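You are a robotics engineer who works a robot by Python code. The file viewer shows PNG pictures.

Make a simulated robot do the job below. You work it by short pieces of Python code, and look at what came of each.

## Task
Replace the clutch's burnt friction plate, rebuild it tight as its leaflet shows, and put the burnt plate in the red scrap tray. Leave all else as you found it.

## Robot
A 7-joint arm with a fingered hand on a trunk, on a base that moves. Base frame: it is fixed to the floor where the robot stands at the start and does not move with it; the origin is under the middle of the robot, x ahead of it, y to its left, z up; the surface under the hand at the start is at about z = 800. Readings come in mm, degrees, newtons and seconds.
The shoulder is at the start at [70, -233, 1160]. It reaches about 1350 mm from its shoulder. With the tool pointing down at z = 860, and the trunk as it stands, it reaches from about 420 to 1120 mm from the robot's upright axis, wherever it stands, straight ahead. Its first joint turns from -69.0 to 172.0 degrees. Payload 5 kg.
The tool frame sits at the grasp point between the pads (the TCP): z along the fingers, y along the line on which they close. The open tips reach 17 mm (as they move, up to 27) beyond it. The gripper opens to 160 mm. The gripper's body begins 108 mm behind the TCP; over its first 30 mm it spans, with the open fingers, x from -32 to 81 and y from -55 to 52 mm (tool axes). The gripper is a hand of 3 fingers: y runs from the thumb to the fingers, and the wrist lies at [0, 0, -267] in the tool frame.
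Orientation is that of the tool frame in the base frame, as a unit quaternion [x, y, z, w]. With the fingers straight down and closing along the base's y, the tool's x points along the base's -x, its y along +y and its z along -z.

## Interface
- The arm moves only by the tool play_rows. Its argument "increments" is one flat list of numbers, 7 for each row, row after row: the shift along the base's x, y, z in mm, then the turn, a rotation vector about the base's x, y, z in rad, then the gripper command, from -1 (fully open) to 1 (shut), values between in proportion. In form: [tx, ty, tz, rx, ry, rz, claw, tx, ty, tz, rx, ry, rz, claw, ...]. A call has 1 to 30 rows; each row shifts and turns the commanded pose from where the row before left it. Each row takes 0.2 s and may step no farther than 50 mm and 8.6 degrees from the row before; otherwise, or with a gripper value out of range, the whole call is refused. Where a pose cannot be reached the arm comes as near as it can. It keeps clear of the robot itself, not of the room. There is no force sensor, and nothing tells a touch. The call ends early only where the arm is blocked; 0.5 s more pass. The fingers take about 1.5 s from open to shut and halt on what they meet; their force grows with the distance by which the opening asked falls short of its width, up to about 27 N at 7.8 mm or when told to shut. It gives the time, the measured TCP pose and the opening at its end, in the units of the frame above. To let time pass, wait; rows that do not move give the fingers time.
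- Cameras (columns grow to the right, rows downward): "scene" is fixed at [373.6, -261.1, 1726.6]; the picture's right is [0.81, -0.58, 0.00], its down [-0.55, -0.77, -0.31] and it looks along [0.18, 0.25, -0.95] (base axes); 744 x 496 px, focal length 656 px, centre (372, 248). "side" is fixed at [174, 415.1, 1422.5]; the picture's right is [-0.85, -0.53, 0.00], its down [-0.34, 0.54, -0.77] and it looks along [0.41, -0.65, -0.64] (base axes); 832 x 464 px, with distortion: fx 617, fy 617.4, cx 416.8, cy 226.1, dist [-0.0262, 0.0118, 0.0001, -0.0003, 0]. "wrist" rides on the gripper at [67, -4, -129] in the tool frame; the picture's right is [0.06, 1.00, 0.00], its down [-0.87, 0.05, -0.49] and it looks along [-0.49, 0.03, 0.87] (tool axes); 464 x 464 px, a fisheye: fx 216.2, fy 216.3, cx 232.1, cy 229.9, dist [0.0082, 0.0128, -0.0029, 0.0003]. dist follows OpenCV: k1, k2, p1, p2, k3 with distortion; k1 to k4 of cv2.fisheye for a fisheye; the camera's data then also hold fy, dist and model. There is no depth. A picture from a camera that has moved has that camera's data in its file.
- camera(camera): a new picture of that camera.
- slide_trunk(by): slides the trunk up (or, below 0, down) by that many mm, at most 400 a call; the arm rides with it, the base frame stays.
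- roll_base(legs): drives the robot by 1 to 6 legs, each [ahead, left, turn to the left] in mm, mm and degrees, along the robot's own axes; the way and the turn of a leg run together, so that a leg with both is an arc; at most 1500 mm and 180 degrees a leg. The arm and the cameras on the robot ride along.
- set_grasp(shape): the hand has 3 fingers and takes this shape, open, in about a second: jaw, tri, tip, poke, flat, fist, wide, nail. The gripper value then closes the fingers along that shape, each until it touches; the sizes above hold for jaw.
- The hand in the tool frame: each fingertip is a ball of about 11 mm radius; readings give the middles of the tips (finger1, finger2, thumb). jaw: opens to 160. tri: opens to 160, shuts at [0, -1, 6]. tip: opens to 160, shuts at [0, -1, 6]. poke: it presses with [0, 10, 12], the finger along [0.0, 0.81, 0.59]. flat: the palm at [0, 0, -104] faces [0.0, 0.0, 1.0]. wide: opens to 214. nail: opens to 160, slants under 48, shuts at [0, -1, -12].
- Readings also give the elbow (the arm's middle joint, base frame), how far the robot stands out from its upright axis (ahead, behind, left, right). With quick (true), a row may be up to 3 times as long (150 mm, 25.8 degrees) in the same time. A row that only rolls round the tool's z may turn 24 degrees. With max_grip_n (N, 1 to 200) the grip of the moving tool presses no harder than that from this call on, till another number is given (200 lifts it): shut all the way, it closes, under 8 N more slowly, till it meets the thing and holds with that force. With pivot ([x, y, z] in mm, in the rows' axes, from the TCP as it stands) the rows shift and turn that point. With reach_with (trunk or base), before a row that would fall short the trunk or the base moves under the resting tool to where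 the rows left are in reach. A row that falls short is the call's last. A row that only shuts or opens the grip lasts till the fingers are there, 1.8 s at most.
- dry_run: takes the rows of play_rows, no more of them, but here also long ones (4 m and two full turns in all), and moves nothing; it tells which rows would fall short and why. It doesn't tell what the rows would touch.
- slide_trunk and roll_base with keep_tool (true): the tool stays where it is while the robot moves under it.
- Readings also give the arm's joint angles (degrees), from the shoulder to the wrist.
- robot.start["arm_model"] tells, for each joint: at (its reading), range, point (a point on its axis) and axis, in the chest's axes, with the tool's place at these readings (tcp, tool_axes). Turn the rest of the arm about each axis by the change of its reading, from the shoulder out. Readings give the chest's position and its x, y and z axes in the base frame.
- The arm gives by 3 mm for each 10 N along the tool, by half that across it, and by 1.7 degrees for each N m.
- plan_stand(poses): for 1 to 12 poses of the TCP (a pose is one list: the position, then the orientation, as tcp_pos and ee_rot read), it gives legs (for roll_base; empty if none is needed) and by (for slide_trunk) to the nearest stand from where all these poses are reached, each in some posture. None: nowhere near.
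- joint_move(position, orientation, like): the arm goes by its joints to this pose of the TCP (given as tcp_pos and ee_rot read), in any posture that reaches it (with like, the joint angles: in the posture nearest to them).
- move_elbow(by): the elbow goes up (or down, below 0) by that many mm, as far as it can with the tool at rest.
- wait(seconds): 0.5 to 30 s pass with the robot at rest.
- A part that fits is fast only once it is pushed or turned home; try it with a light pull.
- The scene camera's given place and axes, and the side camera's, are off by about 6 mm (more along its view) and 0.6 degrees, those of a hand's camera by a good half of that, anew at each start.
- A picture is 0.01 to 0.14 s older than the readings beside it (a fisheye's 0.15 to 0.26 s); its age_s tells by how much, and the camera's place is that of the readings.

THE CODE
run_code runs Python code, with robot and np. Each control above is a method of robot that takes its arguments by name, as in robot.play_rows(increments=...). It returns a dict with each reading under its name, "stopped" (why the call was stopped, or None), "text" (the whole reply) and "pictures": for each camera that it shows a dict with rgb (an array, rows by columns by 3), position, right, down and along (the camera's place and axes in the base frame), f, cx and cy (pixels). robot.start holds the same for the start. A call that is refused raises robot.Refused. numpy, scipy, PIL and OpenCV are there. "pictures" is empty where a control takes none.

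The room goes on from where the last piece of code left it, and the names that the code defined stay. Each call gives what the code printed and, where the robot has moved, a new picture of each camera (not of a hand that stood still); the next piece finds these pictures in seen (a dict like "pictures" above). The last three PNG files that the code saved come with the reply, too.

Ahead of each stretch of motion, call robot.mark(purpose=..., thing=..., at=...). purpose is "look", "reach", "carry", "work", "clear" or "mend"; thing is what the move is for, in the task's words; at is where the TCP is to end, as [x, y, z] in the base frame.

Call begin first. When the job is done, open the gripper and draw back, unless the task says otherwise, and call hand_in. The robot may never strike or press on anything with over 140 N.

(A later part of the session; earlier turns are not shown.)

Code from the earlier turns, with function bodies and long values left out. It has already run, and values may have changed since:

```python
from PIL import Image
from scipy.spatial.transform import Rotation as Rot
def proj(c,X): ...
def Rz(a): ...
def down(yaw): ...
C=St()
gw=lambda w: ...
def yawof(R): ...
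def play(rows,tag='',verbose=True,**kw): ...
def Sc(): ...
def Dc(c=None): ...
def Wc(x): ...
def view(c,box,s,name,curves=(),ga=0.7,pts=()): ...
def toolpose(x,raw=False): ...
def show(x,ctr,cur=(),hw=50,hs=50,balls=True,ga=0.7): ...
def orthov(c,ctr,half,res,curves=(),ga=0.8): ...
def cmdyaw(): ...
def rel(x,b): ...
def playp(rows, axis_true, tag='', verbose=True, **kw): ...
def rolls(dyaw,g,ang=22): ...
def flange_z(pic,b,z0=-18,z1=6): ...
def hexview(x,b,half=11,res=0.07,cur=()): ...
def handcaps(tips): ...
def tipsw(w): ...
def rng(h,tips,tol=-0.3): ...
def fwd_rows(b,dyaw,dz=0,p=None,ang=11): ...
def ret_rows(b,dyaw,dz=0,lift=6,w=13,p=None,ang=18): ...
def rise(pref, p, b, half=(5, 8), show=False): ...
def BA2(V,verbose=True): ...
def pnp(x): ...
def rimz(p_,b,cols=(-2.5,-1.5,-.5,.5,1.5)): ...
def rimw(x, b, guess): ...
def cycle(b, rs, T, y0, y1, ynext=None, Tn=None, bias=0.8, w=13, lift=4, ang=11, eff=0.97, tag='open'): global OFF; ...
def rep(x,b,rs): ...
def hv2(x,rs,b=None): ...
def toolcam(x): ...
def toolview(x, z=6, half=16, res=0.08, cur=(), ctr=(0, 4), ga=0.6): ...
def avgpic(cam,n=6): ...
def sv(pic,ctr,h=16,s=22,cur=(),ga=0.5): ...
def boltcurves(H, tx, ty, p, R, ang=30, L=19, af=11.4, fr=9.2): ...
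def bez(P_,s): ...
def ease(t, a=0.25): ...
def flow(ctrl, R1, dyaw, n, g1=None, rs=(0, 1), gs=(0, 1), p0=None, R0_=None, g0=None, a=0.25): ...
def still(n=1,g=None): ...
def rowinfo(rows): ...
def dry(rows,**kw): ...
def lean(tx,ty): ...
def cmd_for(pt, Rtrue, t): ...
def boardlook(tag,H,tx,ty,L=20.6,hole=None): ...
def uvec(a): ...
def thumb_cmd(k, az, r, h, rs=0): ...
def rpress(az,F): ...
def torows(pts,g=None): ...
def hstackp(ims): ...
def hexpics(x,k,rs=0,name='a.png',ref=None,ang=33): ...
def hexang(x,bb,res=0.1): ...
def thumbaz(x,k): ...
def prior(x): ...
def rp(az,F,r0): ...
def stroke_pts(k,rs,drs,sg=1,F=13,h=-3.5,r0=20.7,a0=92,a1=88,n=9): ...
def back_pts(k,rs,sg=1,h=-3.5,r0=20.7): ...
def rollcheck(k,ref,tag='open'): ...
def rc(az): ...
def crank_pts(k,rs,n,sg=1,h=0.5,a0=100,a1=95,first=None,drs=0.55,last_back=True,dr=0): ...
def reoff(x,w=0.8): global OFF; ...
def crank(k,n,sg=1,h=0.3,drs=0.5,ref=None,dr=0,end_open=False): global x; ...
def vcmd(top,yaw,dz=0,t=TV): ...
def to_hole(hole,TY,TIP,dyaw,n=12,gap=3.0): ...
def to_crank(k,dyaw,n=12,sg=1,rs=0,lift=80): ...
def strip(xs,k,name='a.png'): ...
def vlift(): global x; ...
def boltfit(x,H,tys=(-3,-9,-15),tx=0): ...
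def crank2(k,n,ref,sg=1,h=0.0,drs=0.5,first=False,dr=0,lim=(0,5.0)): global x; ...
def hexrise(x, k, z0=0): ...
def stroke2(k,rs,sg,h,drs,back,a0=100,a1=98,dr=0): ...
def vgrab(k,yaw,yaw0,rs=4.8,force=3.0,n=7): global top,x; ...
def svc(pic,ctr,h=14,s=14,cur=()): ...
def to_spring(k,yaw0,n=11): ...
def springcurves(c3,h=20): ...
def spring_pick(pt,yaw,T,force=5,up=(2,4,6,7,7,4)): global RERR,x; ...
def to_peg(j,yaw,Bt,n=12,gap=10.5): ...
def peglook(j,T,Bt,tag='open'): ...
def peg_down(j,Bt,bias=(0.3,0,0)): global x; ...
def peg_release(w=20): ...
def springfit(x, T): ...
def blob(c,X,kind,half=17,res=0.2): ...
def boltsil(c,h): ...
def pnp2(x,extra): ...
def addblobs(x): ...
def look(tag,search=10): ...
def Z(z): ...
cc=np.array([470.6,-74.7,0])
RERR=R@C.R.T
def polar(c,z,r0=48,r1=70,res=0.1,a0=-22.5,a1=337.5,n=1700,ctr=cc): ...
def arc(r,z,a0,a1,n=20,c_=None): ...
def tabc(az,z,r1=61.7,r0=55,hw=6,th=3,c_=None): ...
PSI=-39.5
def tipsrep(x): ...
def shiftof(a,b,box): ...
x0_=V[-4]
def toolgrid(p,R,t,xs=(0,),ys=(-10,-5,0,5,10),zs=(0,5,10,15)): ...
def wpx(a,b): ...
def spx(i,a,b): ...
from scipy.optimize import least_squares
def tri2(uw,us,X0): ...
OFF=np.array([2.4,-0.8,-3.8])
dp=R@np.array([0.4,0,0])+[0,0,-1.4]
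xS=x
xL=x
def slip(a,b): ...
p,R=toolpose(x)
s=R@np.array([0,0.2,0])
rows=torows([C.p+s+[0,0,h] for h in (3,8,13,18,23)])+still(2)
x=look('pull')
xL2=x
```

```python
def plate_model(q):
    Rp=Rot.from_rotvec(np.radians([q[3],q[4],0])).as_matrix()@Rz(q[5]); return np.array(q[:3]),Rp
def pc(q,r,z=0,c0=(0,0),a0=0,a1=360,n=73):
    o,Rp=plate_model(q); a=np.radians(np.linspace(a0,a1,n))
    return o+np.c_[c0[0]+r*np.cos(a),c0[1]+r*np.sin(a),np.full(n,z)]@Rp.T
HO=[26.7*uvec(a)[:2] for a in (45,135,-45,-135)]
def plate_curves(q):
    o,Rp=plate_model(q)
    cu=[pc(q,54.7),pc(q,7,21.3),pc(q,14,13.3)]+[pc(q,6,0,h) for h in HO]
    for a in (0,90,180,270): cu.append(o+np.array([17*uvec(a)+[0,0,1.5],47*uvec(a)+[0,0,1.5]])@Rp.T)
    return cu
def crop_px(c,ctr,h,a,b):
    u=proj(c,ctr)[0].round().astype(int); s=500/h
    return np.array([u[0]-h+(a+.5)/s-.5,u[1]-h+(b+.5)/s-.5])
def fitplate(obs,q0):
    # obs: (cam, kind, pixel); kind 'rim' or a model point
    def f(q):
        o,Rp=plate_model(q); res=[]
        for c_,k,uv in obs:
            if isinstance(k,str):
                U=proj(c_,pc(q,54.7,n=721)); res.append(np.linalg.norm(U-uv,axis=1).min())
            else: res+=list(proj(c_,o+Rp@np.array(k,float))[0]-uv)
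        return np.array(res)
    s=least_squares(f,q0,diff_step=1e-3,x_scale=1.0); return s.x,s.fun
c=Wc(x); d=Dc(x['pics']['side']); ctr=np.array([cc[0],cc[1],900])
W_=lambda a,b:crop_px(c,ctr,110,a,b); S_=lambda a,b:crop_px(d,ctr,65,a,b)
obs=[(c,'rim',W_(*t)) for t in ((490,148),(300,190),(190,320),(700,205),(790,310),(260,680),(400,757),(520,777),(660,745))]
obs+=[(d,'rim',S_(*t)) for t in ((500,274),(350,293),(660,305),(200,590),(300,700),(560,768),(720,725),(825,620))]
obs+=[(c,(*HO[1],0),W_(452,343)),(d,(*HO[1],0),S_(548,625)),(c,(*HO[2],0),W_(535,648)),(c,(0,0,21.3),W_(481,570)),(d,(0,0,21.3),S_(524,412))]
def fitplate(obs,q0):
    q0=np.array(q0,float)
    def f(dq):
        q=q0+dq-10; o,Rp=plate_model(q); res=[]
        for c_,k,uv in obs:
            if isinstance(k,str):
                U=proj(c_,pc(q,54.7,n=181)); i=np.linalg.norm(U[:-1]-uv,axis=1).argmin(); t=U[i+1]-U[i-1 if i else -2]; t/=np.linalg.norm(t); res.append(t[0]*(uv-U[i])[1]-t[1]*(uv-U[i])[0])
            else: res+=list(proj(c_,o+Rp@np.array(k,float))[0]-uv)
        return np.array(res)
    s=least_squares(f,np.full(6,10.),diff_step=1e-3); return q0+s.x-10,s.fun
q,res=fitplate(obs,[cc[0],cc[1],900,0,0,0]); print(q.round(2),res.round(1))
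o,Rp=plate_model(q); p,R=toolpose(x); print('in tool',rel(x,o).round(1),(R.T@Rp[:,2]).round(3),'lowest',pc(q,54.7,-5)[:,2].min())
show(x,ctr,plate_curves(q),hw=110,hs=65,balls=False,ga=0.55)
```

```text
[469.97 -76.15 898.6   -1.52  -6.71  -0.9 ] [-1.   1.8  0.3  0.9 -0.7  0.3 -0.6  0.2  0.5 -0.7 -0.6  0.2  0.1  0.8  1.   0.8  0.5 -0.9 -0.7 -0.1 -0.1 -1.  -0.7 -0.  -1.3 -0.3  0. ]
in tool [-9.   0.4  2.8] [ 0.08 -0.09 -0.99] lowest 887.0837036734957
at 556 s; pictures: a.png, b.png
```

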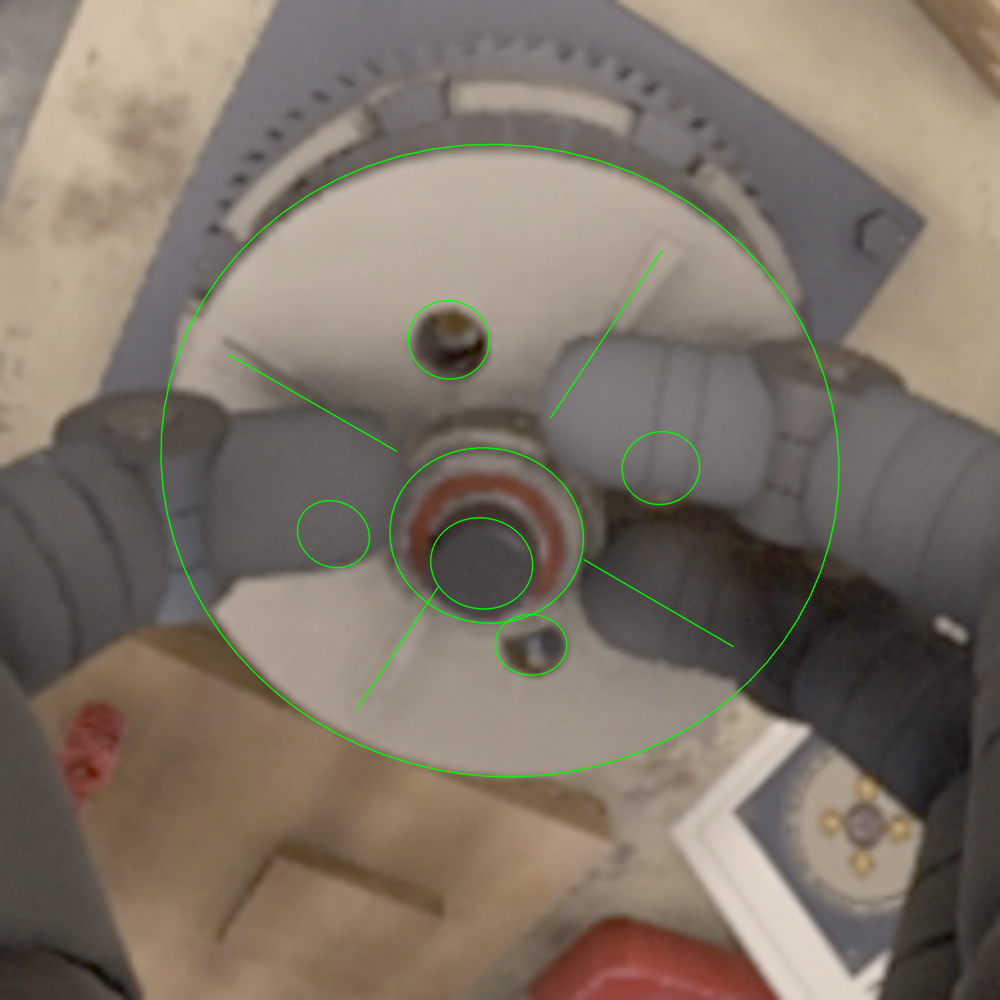

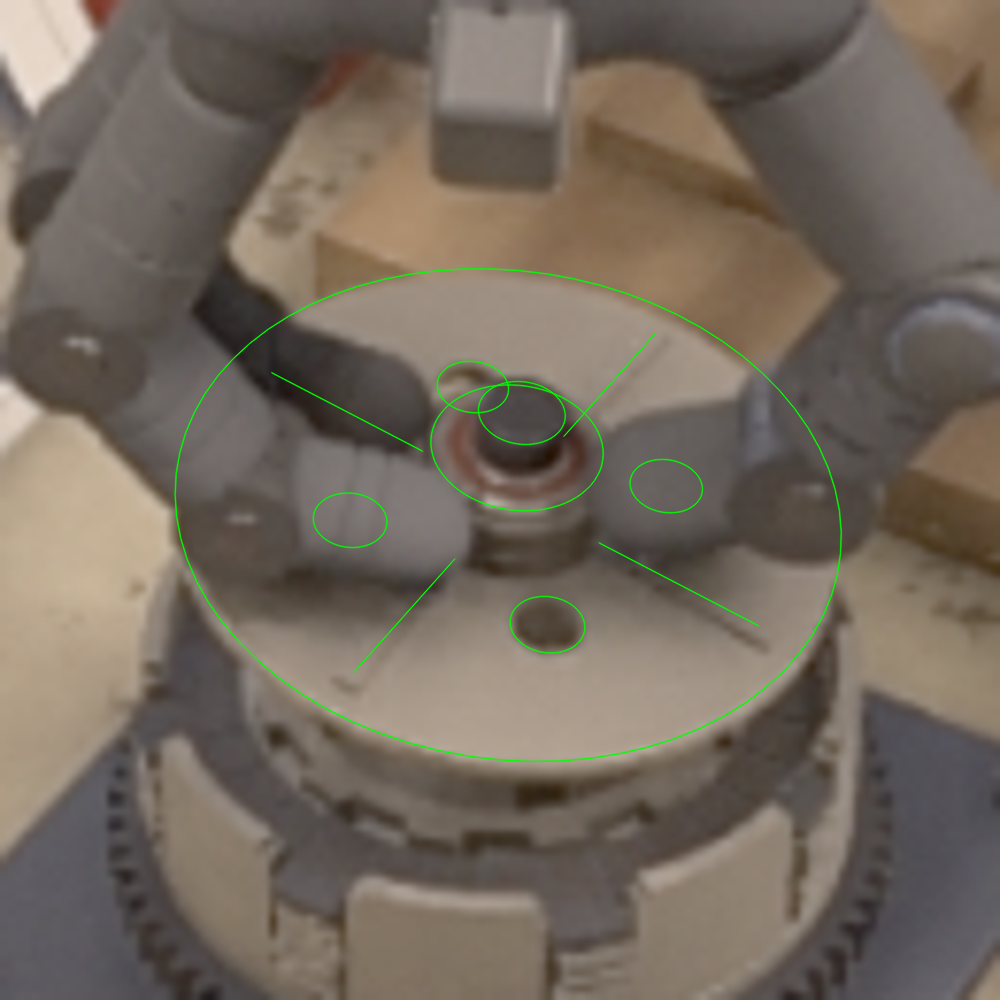

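```python
reoff(x); p,R=toolpose(x); o,Rp=plate_model(q)
TP=rel(x,o); 
Rlev=Rot.from_rotvec(-np.radians([q[3],q[4],0])).as_matrix()@R
BLK=np.array([523.3,-280.9,829.5])
p1,R1=cmd_for(BLK+[0,0,5+6],Rlev,TP)
robot.mark(purpose='carry',thing='pressure plate',at=[float(v) for v in p1+OFF-[0,0,6]])
a_=C.p+[0,0,22]; b_=np.r_[C.p[:2]+0.75*(p1[:2]-C.p[:2]),C.p[2]+25]; c_=p1+[0,0,55]
rows=flow([a_,b_,c_,p1],R1,0,15,rs=(0.05,0.7),a=0.35)+still(2)
rowinfo(rows)
P=np.cumsum(np.array(rows)[:,:3],0); print(P.round(0).tolist())
e=play(rows,'toblock')
x=look('mov'); tipsrep(x); slip(xL2,x); xBk=x
p2,R2=toolpose(x); o2=p2+R2@TP; Rp2=R2@R.T@Rp; print(o2.round(1),Rp2[:,2].round(3))
blk=np.array([[552.5,-251.5,829.5],[553.3,-310,829.5],[493.9,-310,829.5],[493.3,-251.5,829.5],[552.5,-251.5,829.5]])
q2=np.r_[o2,0,0,q[5]]
show(x,o2,plate_curves(q2)+[(blk,(0,255,255))],hw=130,hs=65,balls=False,ga=0.55)
```

```text
17 rows, max step 25.7 mm, 0.8 deg
[[0.0, -1.0, 2.0], [2.0, -6.0, 7.0], [5.0, -18.0, 11.0], [9.0, -34.0, 13.0], [14.0, -55.0, 15.0], [21.0, -80.0, 15.0], [27.0, -105.0, 13.0], [34.0, -129.0, 9.0], [40.0, -153.0, 3.0], [46.0, -176.0, -8.0], [50.0, -193.0, -21.0], [53.0, -201.0, -36.0], [53.0, -204.0, -48.0], [54.0, -205.0, -55.0], [54.0, -205.0, -58.0], [54.0, -205.0, -58.0], [54.0, -205.0, -58.0]]
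toblock t 559.3 pos [ 517.7 -272.5  844.2] err [ 0.44 -0.86 -3.99] rerr [ 0.15 -0.04  1.03] yaw -63.7 w 17.7 
   tips [[15.0, 14.0, -12.6], [-14.8, 22.7, -10.9], [-0.4, -25.2, -12.3]] q [ 116.8   40.1 -124.7  103.9  -70.6   22.   124. ]
tcp [ 517.08 -272.76  845.29] yaw -63.7 ztool [-0.12  0.03 -0.99] OFF [-0.18 -1.11 -2.9 ] tips [[15.0, 14.0, -12.6], [-14.8, 22.7, -10.9], [-0.4, -25.2, -12.3]]
   f1 r 186.75 az -73.2 z 857.8
   f2 r 214.89 az -69.7 z 852.9
   th r 211.57 az -83.1 z 859.7
pusher [-0.4  -0.34]; rimrib [ 0.04 -0.  ]; 
[ 521.1 -280.5  841.8] [-0. -0.  1.]
at 559 s; pictures: scene, wrist, side, a.png, b.png
```

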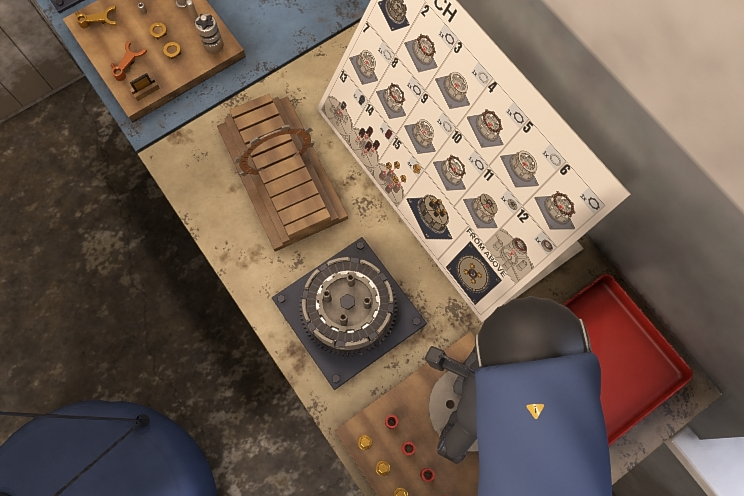

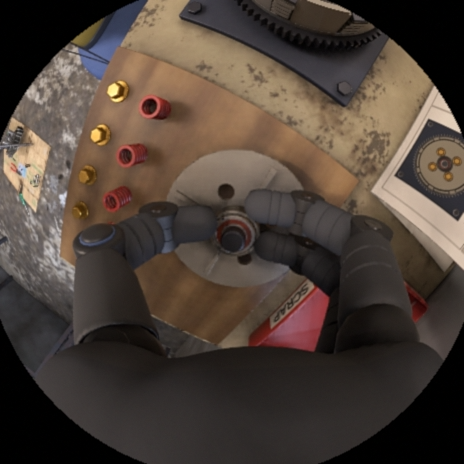

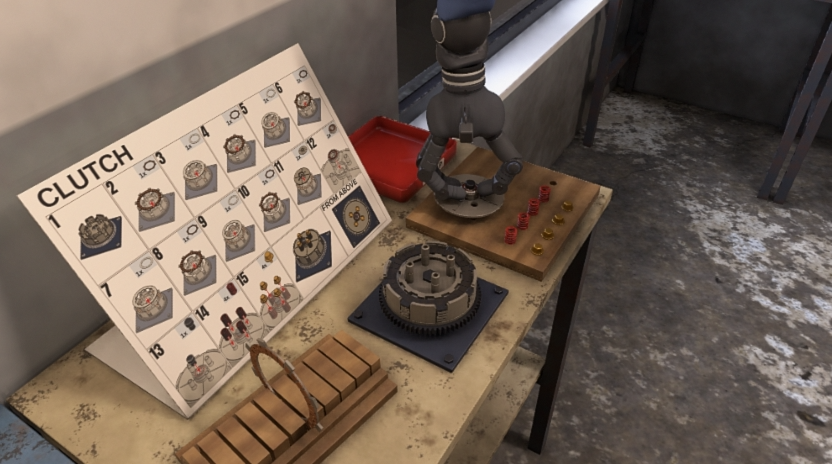

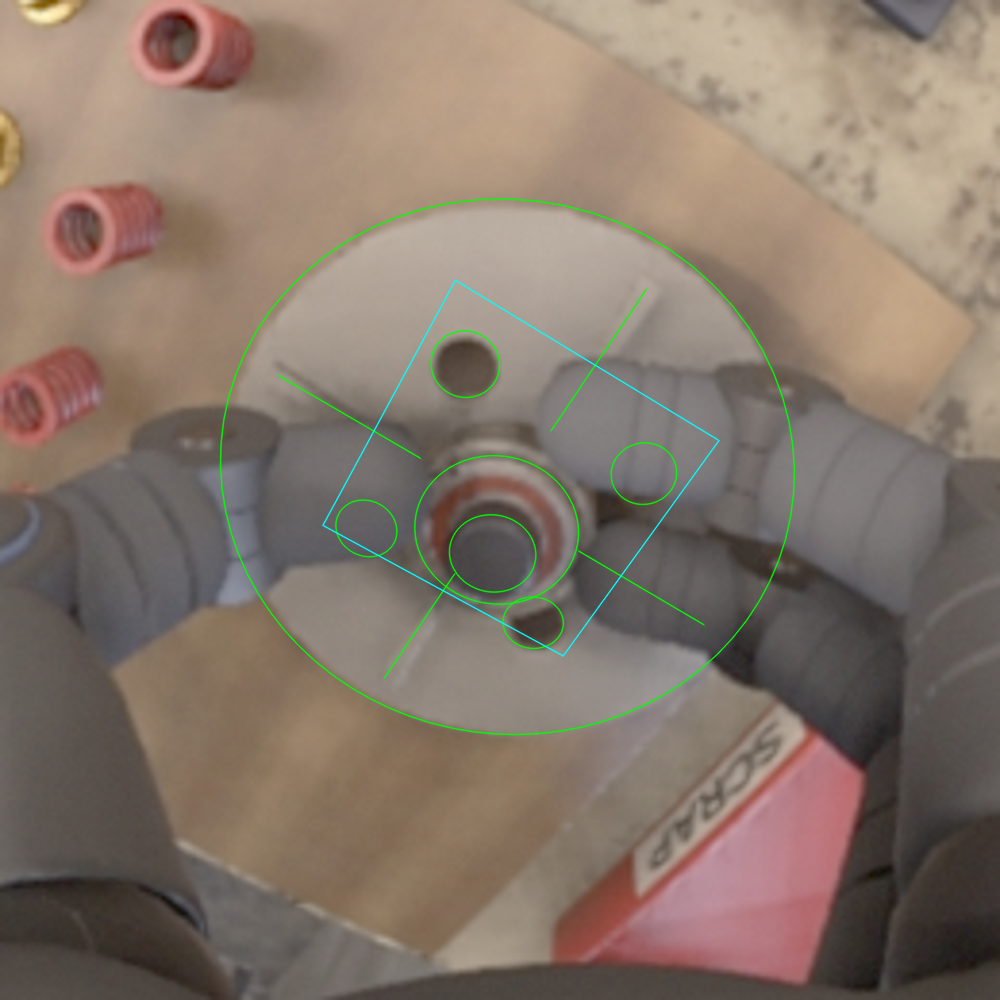

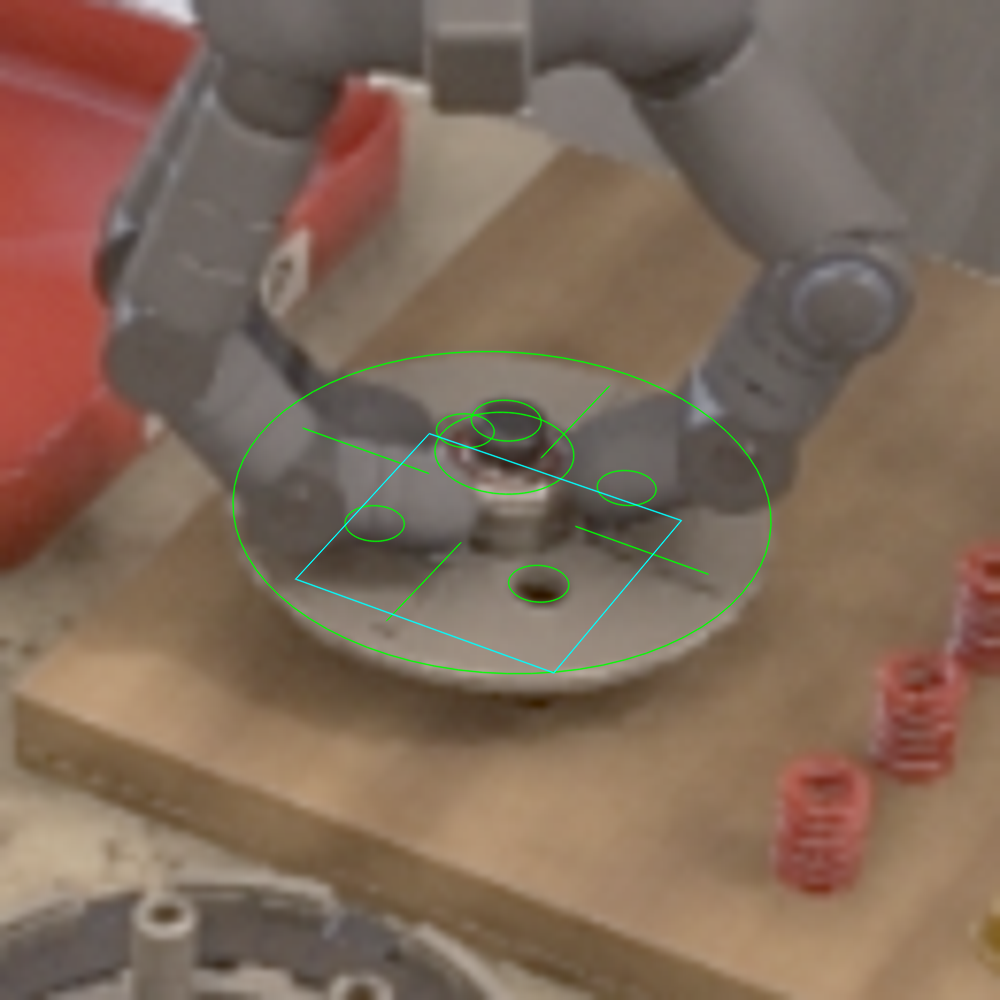

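```python
reoff(x)
dp=np.array([1.8,-0.3,-7.6])
robot.mark(purpose='carry',thing='pressure plate',at=[float(v) for v in C.p+OFF+dp])
e=play(torows([C.p+dp*0.5,C.p+dp*0.85,C.p+dp])+still(1),'setblock')
x=look('pull'); tipsrep(x); slip(xBk,x)
robot.mark(purpose='clear',thing='pressure plate',at=[float(v) for v in C.p+OFF])
e=play(still(1,gw(40))+still(1,gw(40)),'relblock',max_grip_n=200)
x=look('open'); tipsrep(x); xR=x
scO=avgpic('scene',12); sdO=avgpic('side',12)
cS=dict(Sc(),rgb=scO['rgb']); d=Dc(sdO)
Image.fromarray(orthov(cS,np.array([cc[0],cc[1],861.]),72,0.12,(),0.6)).save('a.png')
u=proj(d,np.array([cc[0],cc[1],860.]))[0].round().astype(int)
view(d,(u[0]-55,u[1]-50,u[0]+55,u[1]+50),11,'b.png',(),0.55)
view(d,(425,160,525,230),10,'c.png',(),0.6)
```

```text
setblock t 560.4 pos [ 520.7 -272.4  838.1] err [ 1.64 -0.46 -2.49] rerr [-0.15  0.15  0.89] yaw -63.9 w 18.4 
   tips [[15.0, 14.0, -12.6], [-15.2, 23.0, -10.7], [-0.4, -25.2, -12.3]] q [ 116.1   39.8 -124.8  103.3  -70.5   21.7  123.8]
tcp [ 519.47 -272.91  838.85] yaw -63.7 ztool [-0.12  0.03 -0.99] OFF [ 0.4  -0.97 -1.75] tips [[15.0, 14.0, -12.6], [-15.2, 23.0, -10.7], [-0.4, -25.2, -12.3]]
   f1 r 187.61 az -72.6 z 851.3
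   f2 r 216.24 az -69.1 z 846.2
   th r 212.02 az -82.4 z 853.3
pusher [-0.24 -0.09]; rimrib [-0.73  0.27]; 
relblock t 562.3 pos [ 520.7 -272.2  838.3] err [ 1.64 -0.26 -2.29] rerr [ 0.09 -0.14  1.03] yaw -63.7 w 41.7 
   tips [[14.6, 29.9, -12.4], [-15.1, 33.4, -12.1], [0.0, -31.7, -13.3]] q [ 116.1   40.  -124.7  103.6  -70.3   21.4  123.9]
tcp [ 519.46 -272.66  837.26] yaw -63.7 ztool [-0.11  0.03 -0.99] OFF [ 0.4  -0.72 -3.33] tips [[14.6, 29.9, -12.4], [-15.1, 33.4, -12.1], [0.0, -31.7, -13.3]]
   f1 r 185.94 az -67.7 z 848.2
   f2 r 215.27 az -66.3 z 845.2
   th r 213.63 az -84.1 z 853.2
at 562 s; pictures: scene, wrist, side, a.png, b.png, c.png
```

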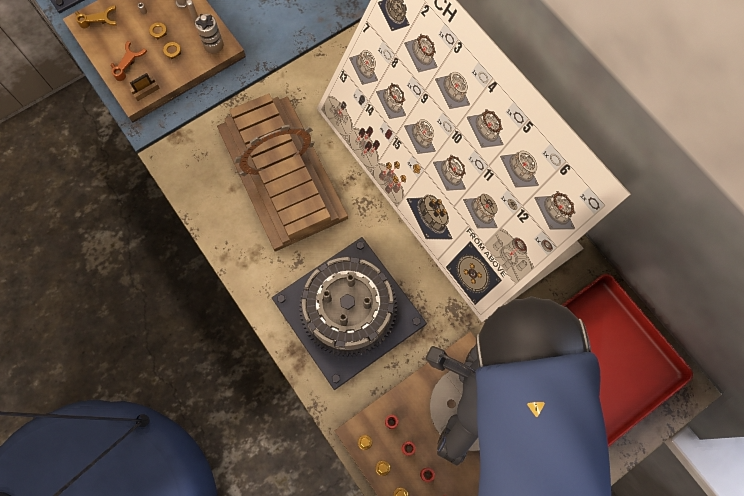

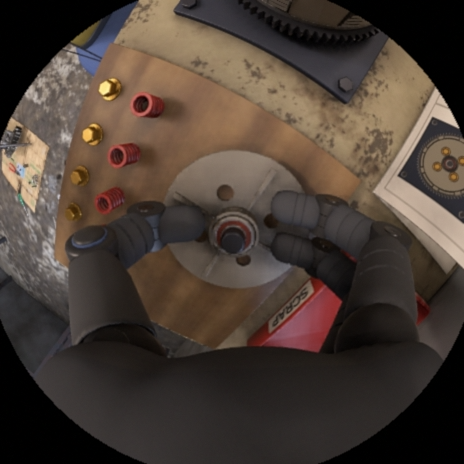

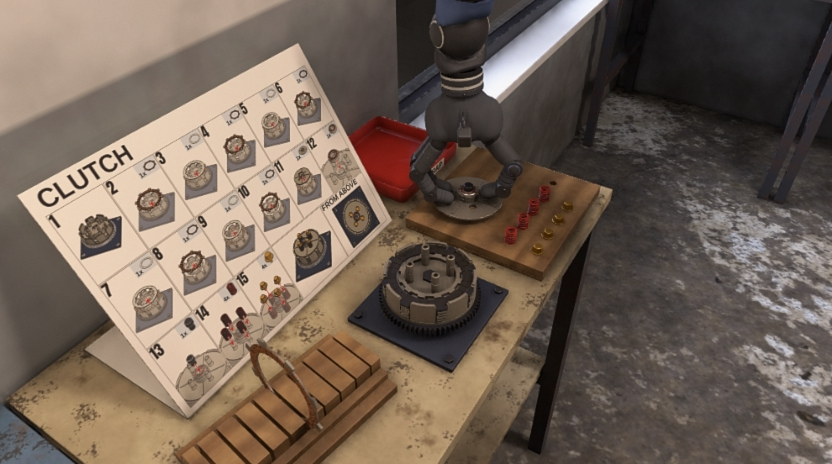

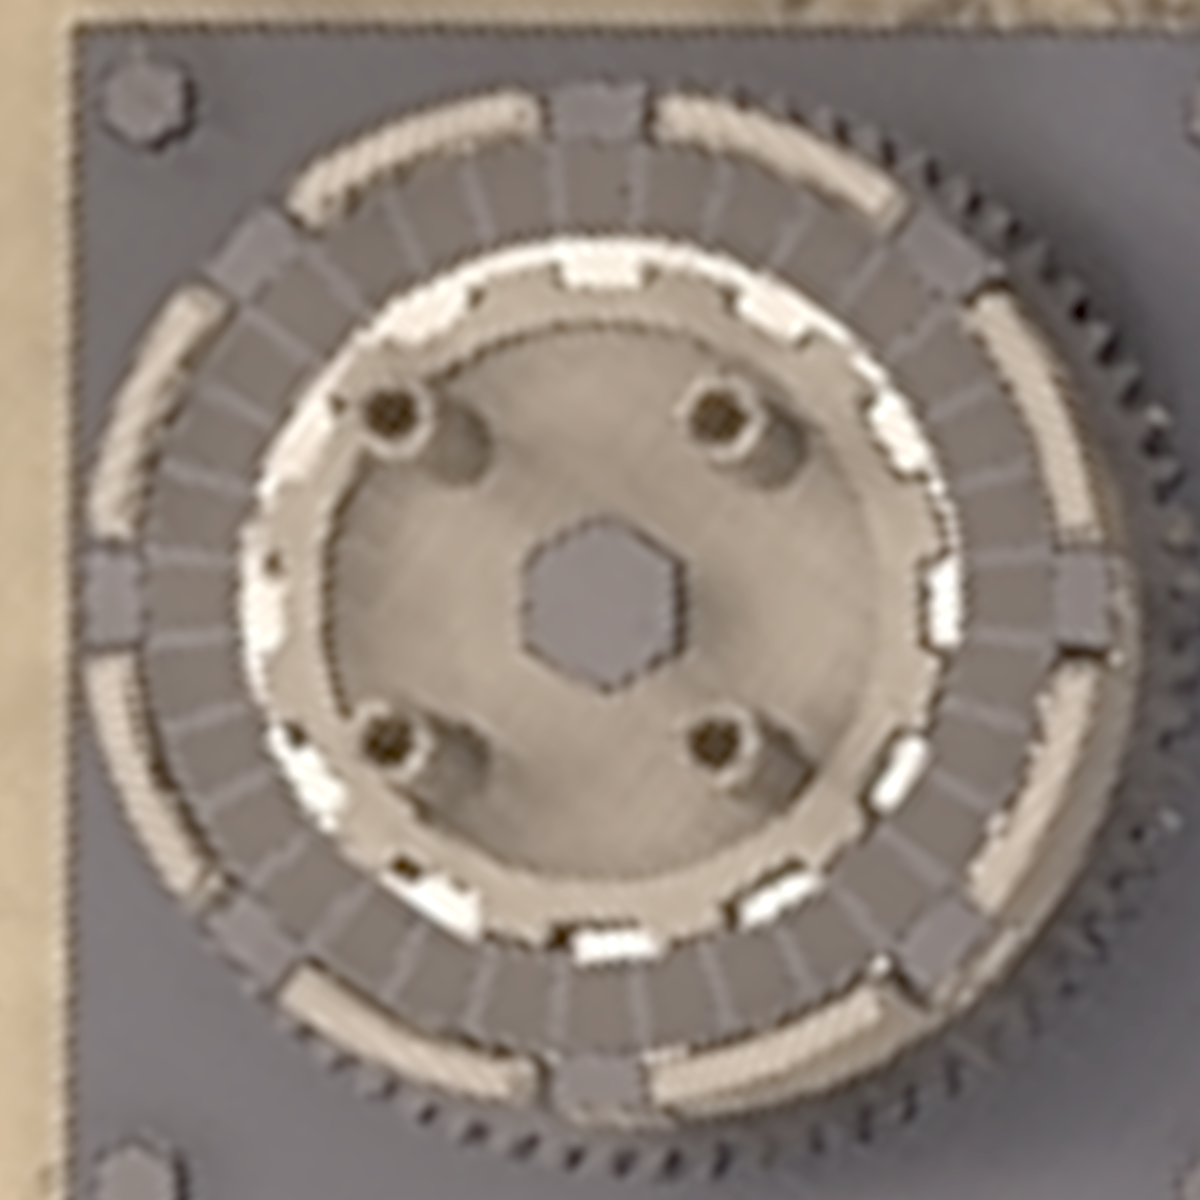

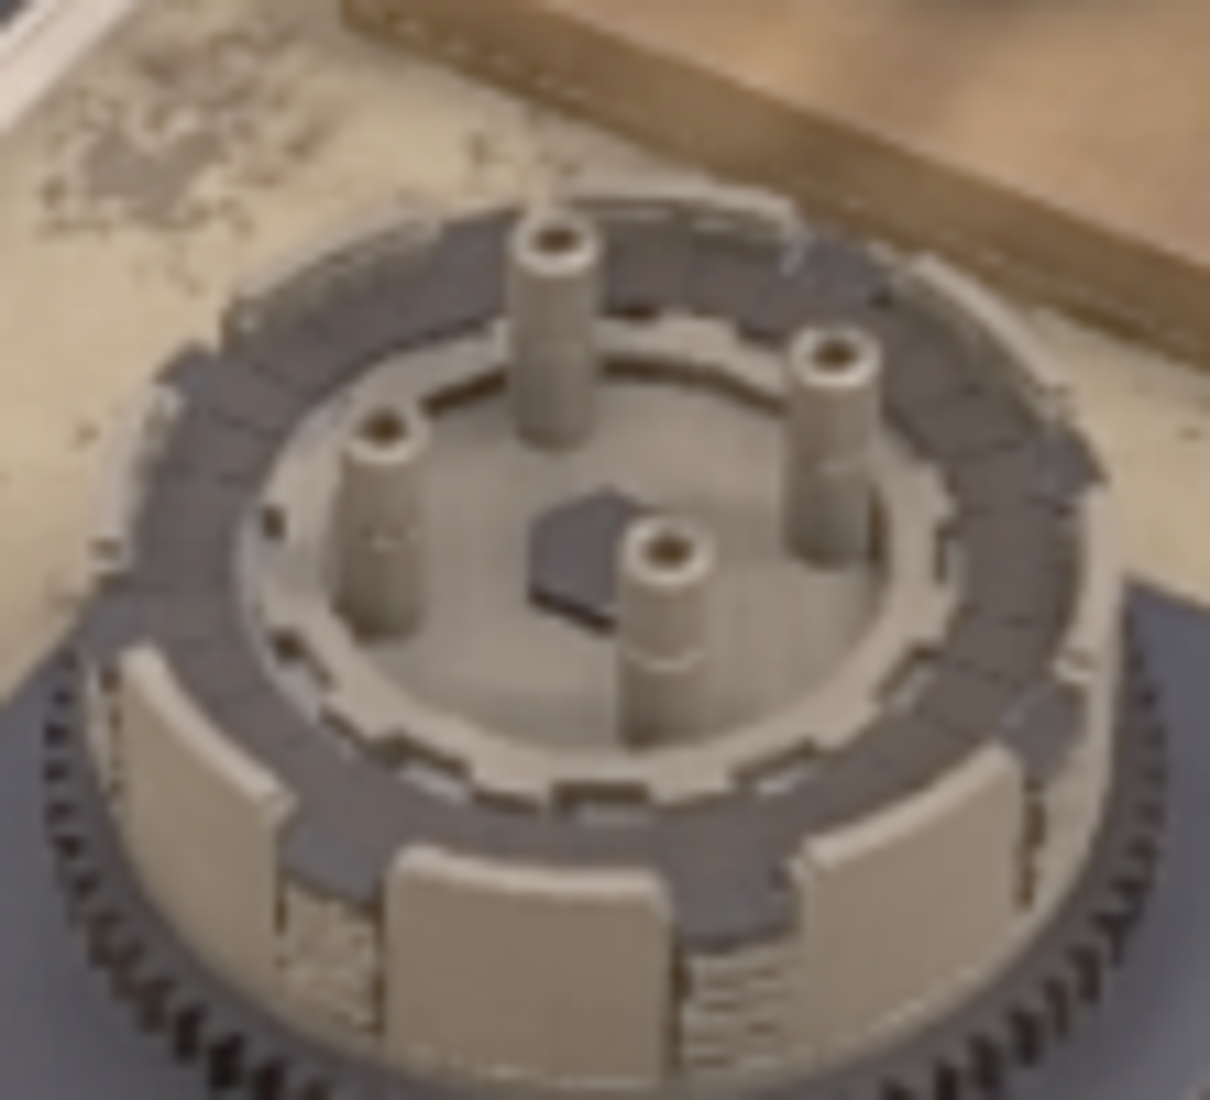

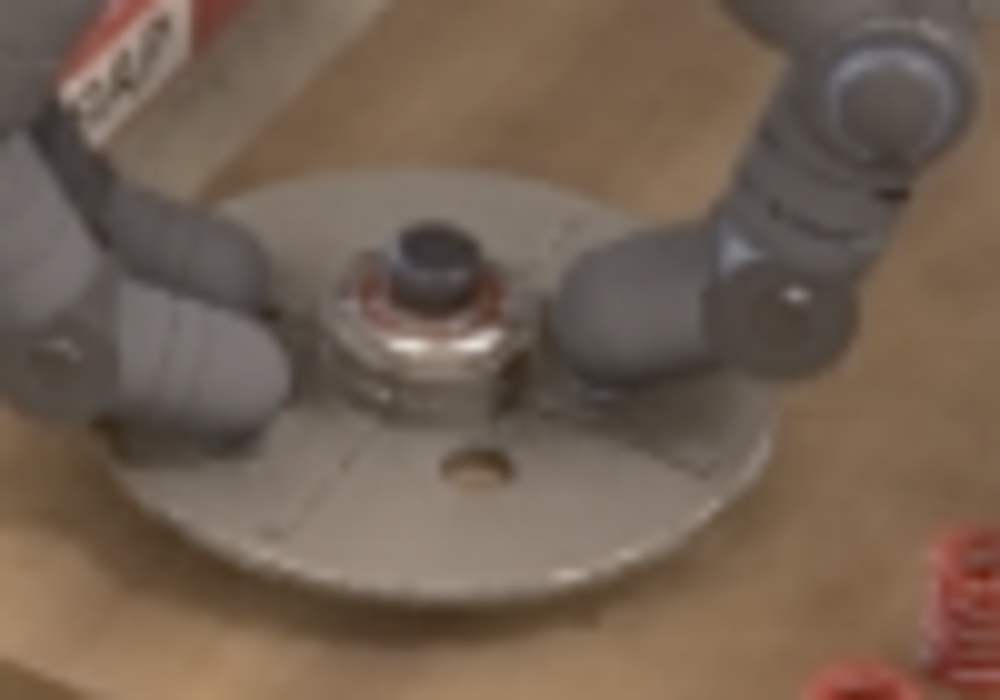

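```python
PLQ=None
c=Wc(x); 
OFF=np.array([2.2,-0.7,-3.8])
TT=np.array([-7.55,-0.35,5.5])
p1,R1=cmd_for(np.array([cc[0],cc[1],872.]),down(PSI),TT)
robot.mark(purpose='reach',thing='burnt friction plate',at=[float(v) for v in p1+OFF-[0,0,12]])
a_=C.p+[0,0,75]; b_=np.r_[C.p[:2]+0.5*(p1[:2]-C.p[:2]),935]; c_=p1+[0,0,75]
rows=flow([a_,b_,c_,p1],R1,PSI-yawof(RERR@C.R),12,gw(134),rs=(0.2,0.8),gs=(0.22,0.68),a=0.3)+still(2,gw(134))
rowinfo(rows); A=np.array(rows); print(np.c_[C.p+OFF+np.cumsum(A[:,:3],0),(1-A[:,6])*80].round(0))
```

```text
14 rows, max step 33.3 mm, 4.2 deg
[[ 521. -272.  841.   40.]
 [ 521. -270.  855.   40.]
 [ 518. -260.  876.   46.]
 [ 511. -237.  897.   63.]
 [ 503. -209.  911.   80.]
 [ 495. -178.  921.   97.]
 [ 486. -146.  926.  114.]
 [ 477. -114.  925.  131.]
 [ 469.  -86.  914.  134.]
 [ 466.  -72.  896.  134.]
 [ 465.  -70.  882.  134.]
 [ 465.  -70.  878.  134.]
 [ 465.  -70.  878.  134.]
 [ 465.  -70.  878.  134.]]
at 562 s; pictures: none, as the robot has not moved
```

```python
e=play(rows,'toring')
x=look('mov'); tipsrep(x); xG=x
cur=[]
for k in range(8): cur+=tabc(-0.4+45*k,861.3,61.5)[:1]
show(x,np.array([cc[0],cc[1],862]),cur,hw=130,hs=75,ga=0.55)
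scP=avgpic('scene',10); sdP=avgpic('side',10)
Image.fromarray(orthov(dict(Sc(),rgb=scP['rgb']),np.array([523,-281,834.5]),66,0.13,(),0.6)).save('c.png')
print(x['n'] if 'n' in x else len(x['obs']),x['d'])
```

```text
toring t 565.4 pos [464.2 -68.7 877.7] err [ 1.4   0.23 -3.6 ] rerr [0.17 0.1  1.03] yaw -39.2 w 132.5 
   tips [[15.1, 77.1, 7.0], [-14.9, 77.1, 7.3], [-0.4, -79.3, 6.0]] q [ 117.4   26.2 -116.8  114.   -67.2   16.4  124.9]
tcp [464.21 -69.07 878.26] yaw -39.4 ztool [ 0.    0.01 -1.  ] OFF [ 1.42 -0.14 -3.04] tips [[15.1, 77.1, 7.0], [-14.9, 77.1, 7.3], [-0.4, -79.3, 6.0]]
   f1 r 80.96 az 67.6 z 871.7
   f2 r 77.70 az 45.9 z 871.3
   th r 79.39 az -135.2 z 871.9
32 [-0.99 -1.02  0.37 -0.11  0.13 -0.02]
at 565 s; pictures: scene, wrist, side, a.png, b.png, c.png
```

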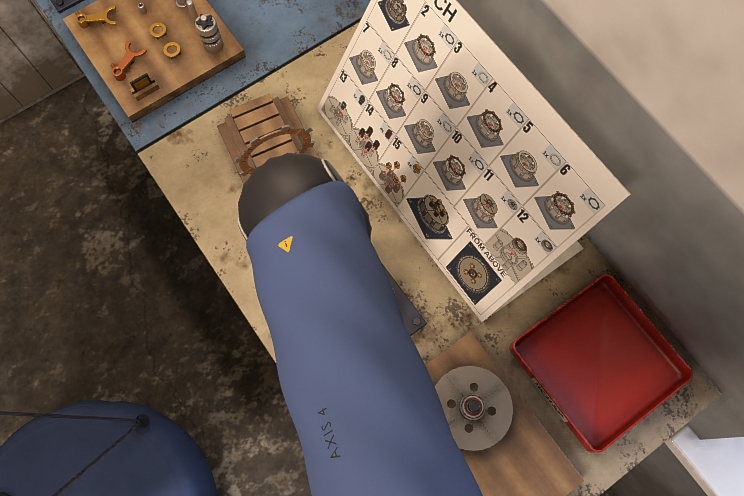

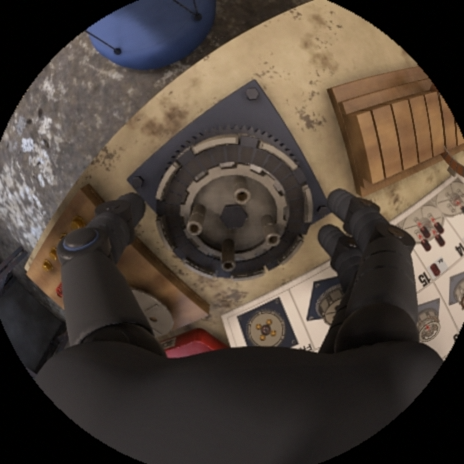

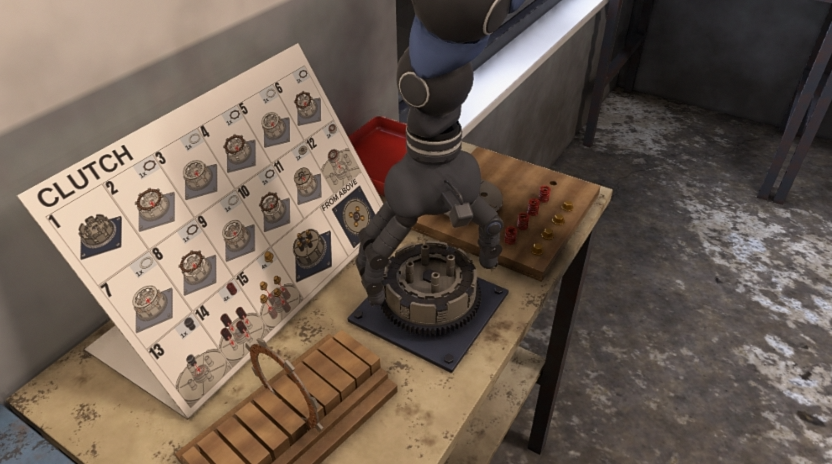

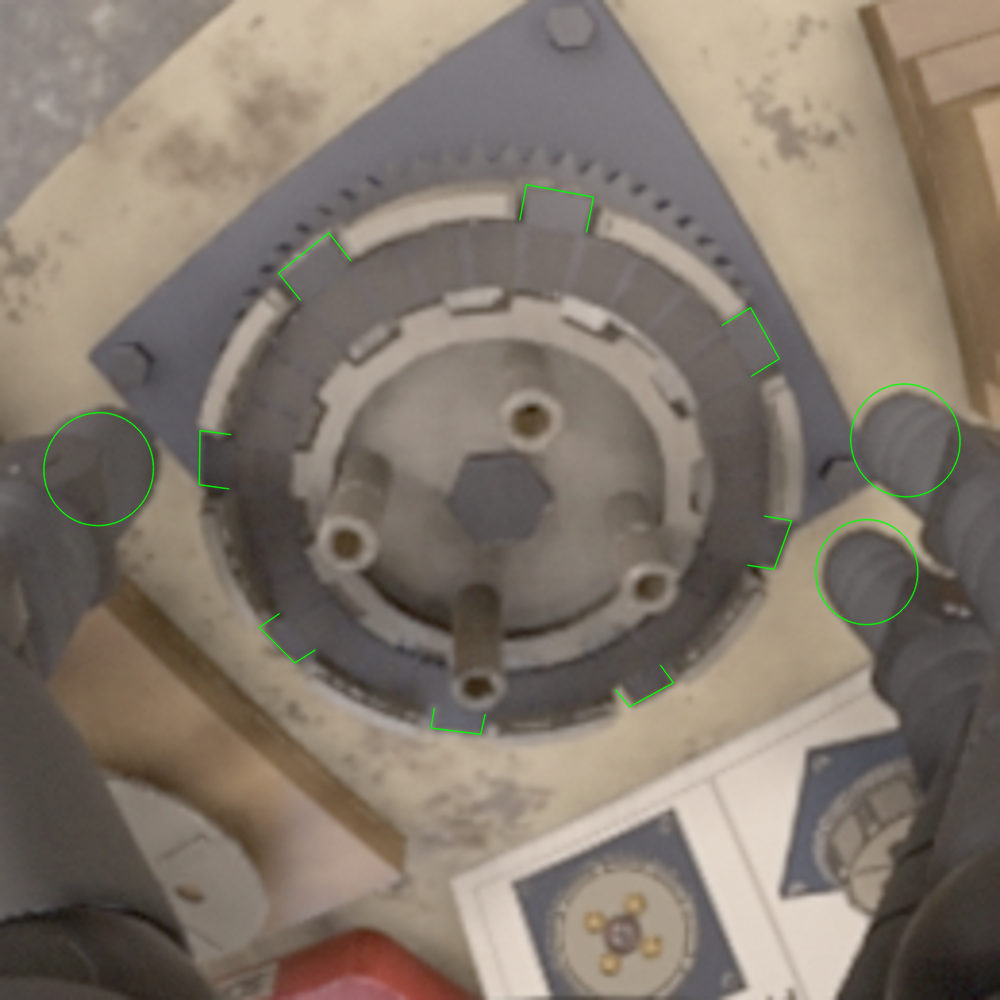

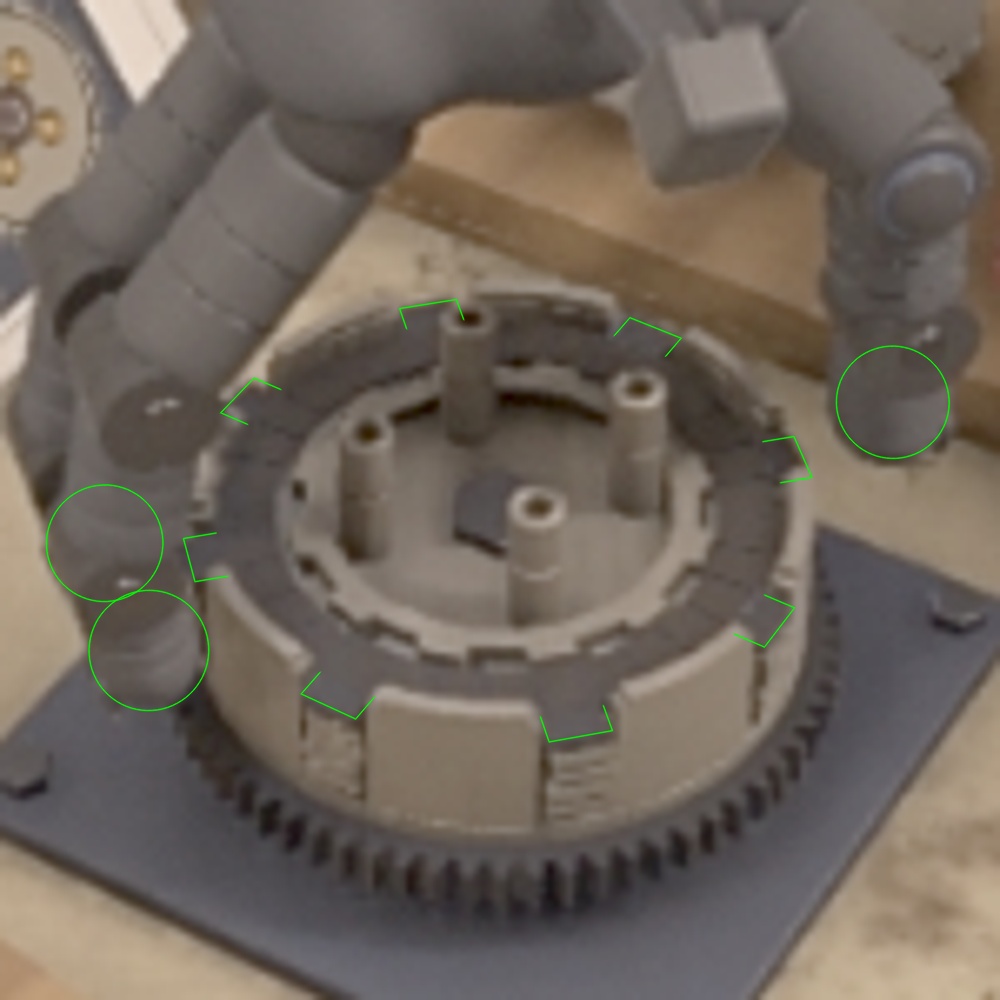

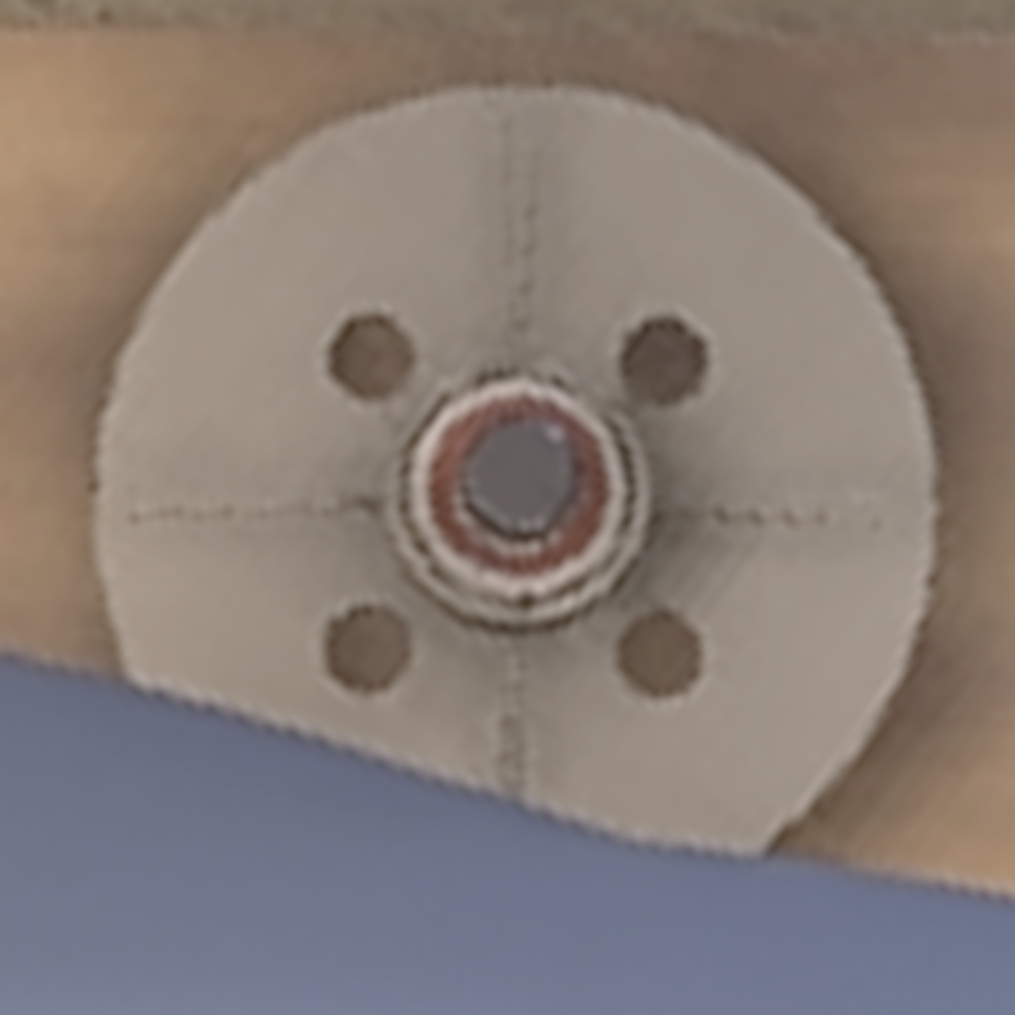

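```python
wv=avgpic('wrist',8); c=dict(Wc(x)); c['rgb']=wv['rgb']; d=Dc(sdP)
cur=[arc(43.5,861.3,0,360,90),(arc(60.3,865.3,0,360,90),(255,255,0))]
for k in range(8): cur+=tabc(-0.4+45*k,861.3,61.5)[:1]
u=proj(d,np.array([cc[0],cc[1],860.]))[0].round().astype(int)
view(d,(u[0]-52,u[1]-42,u[0]+52,u[1]+42),14,'b.png',cur,0.5)
u=proj(c,np.array([cc[0],cc[1],860.]))[0].round().astype(int)
view(c,(u[0]-90,u[1]-88,u[0]+90,u[1]+72),8,'a.png',cur,0.5)
```

```text
at 565 s; pictures: b.png, a.png
```

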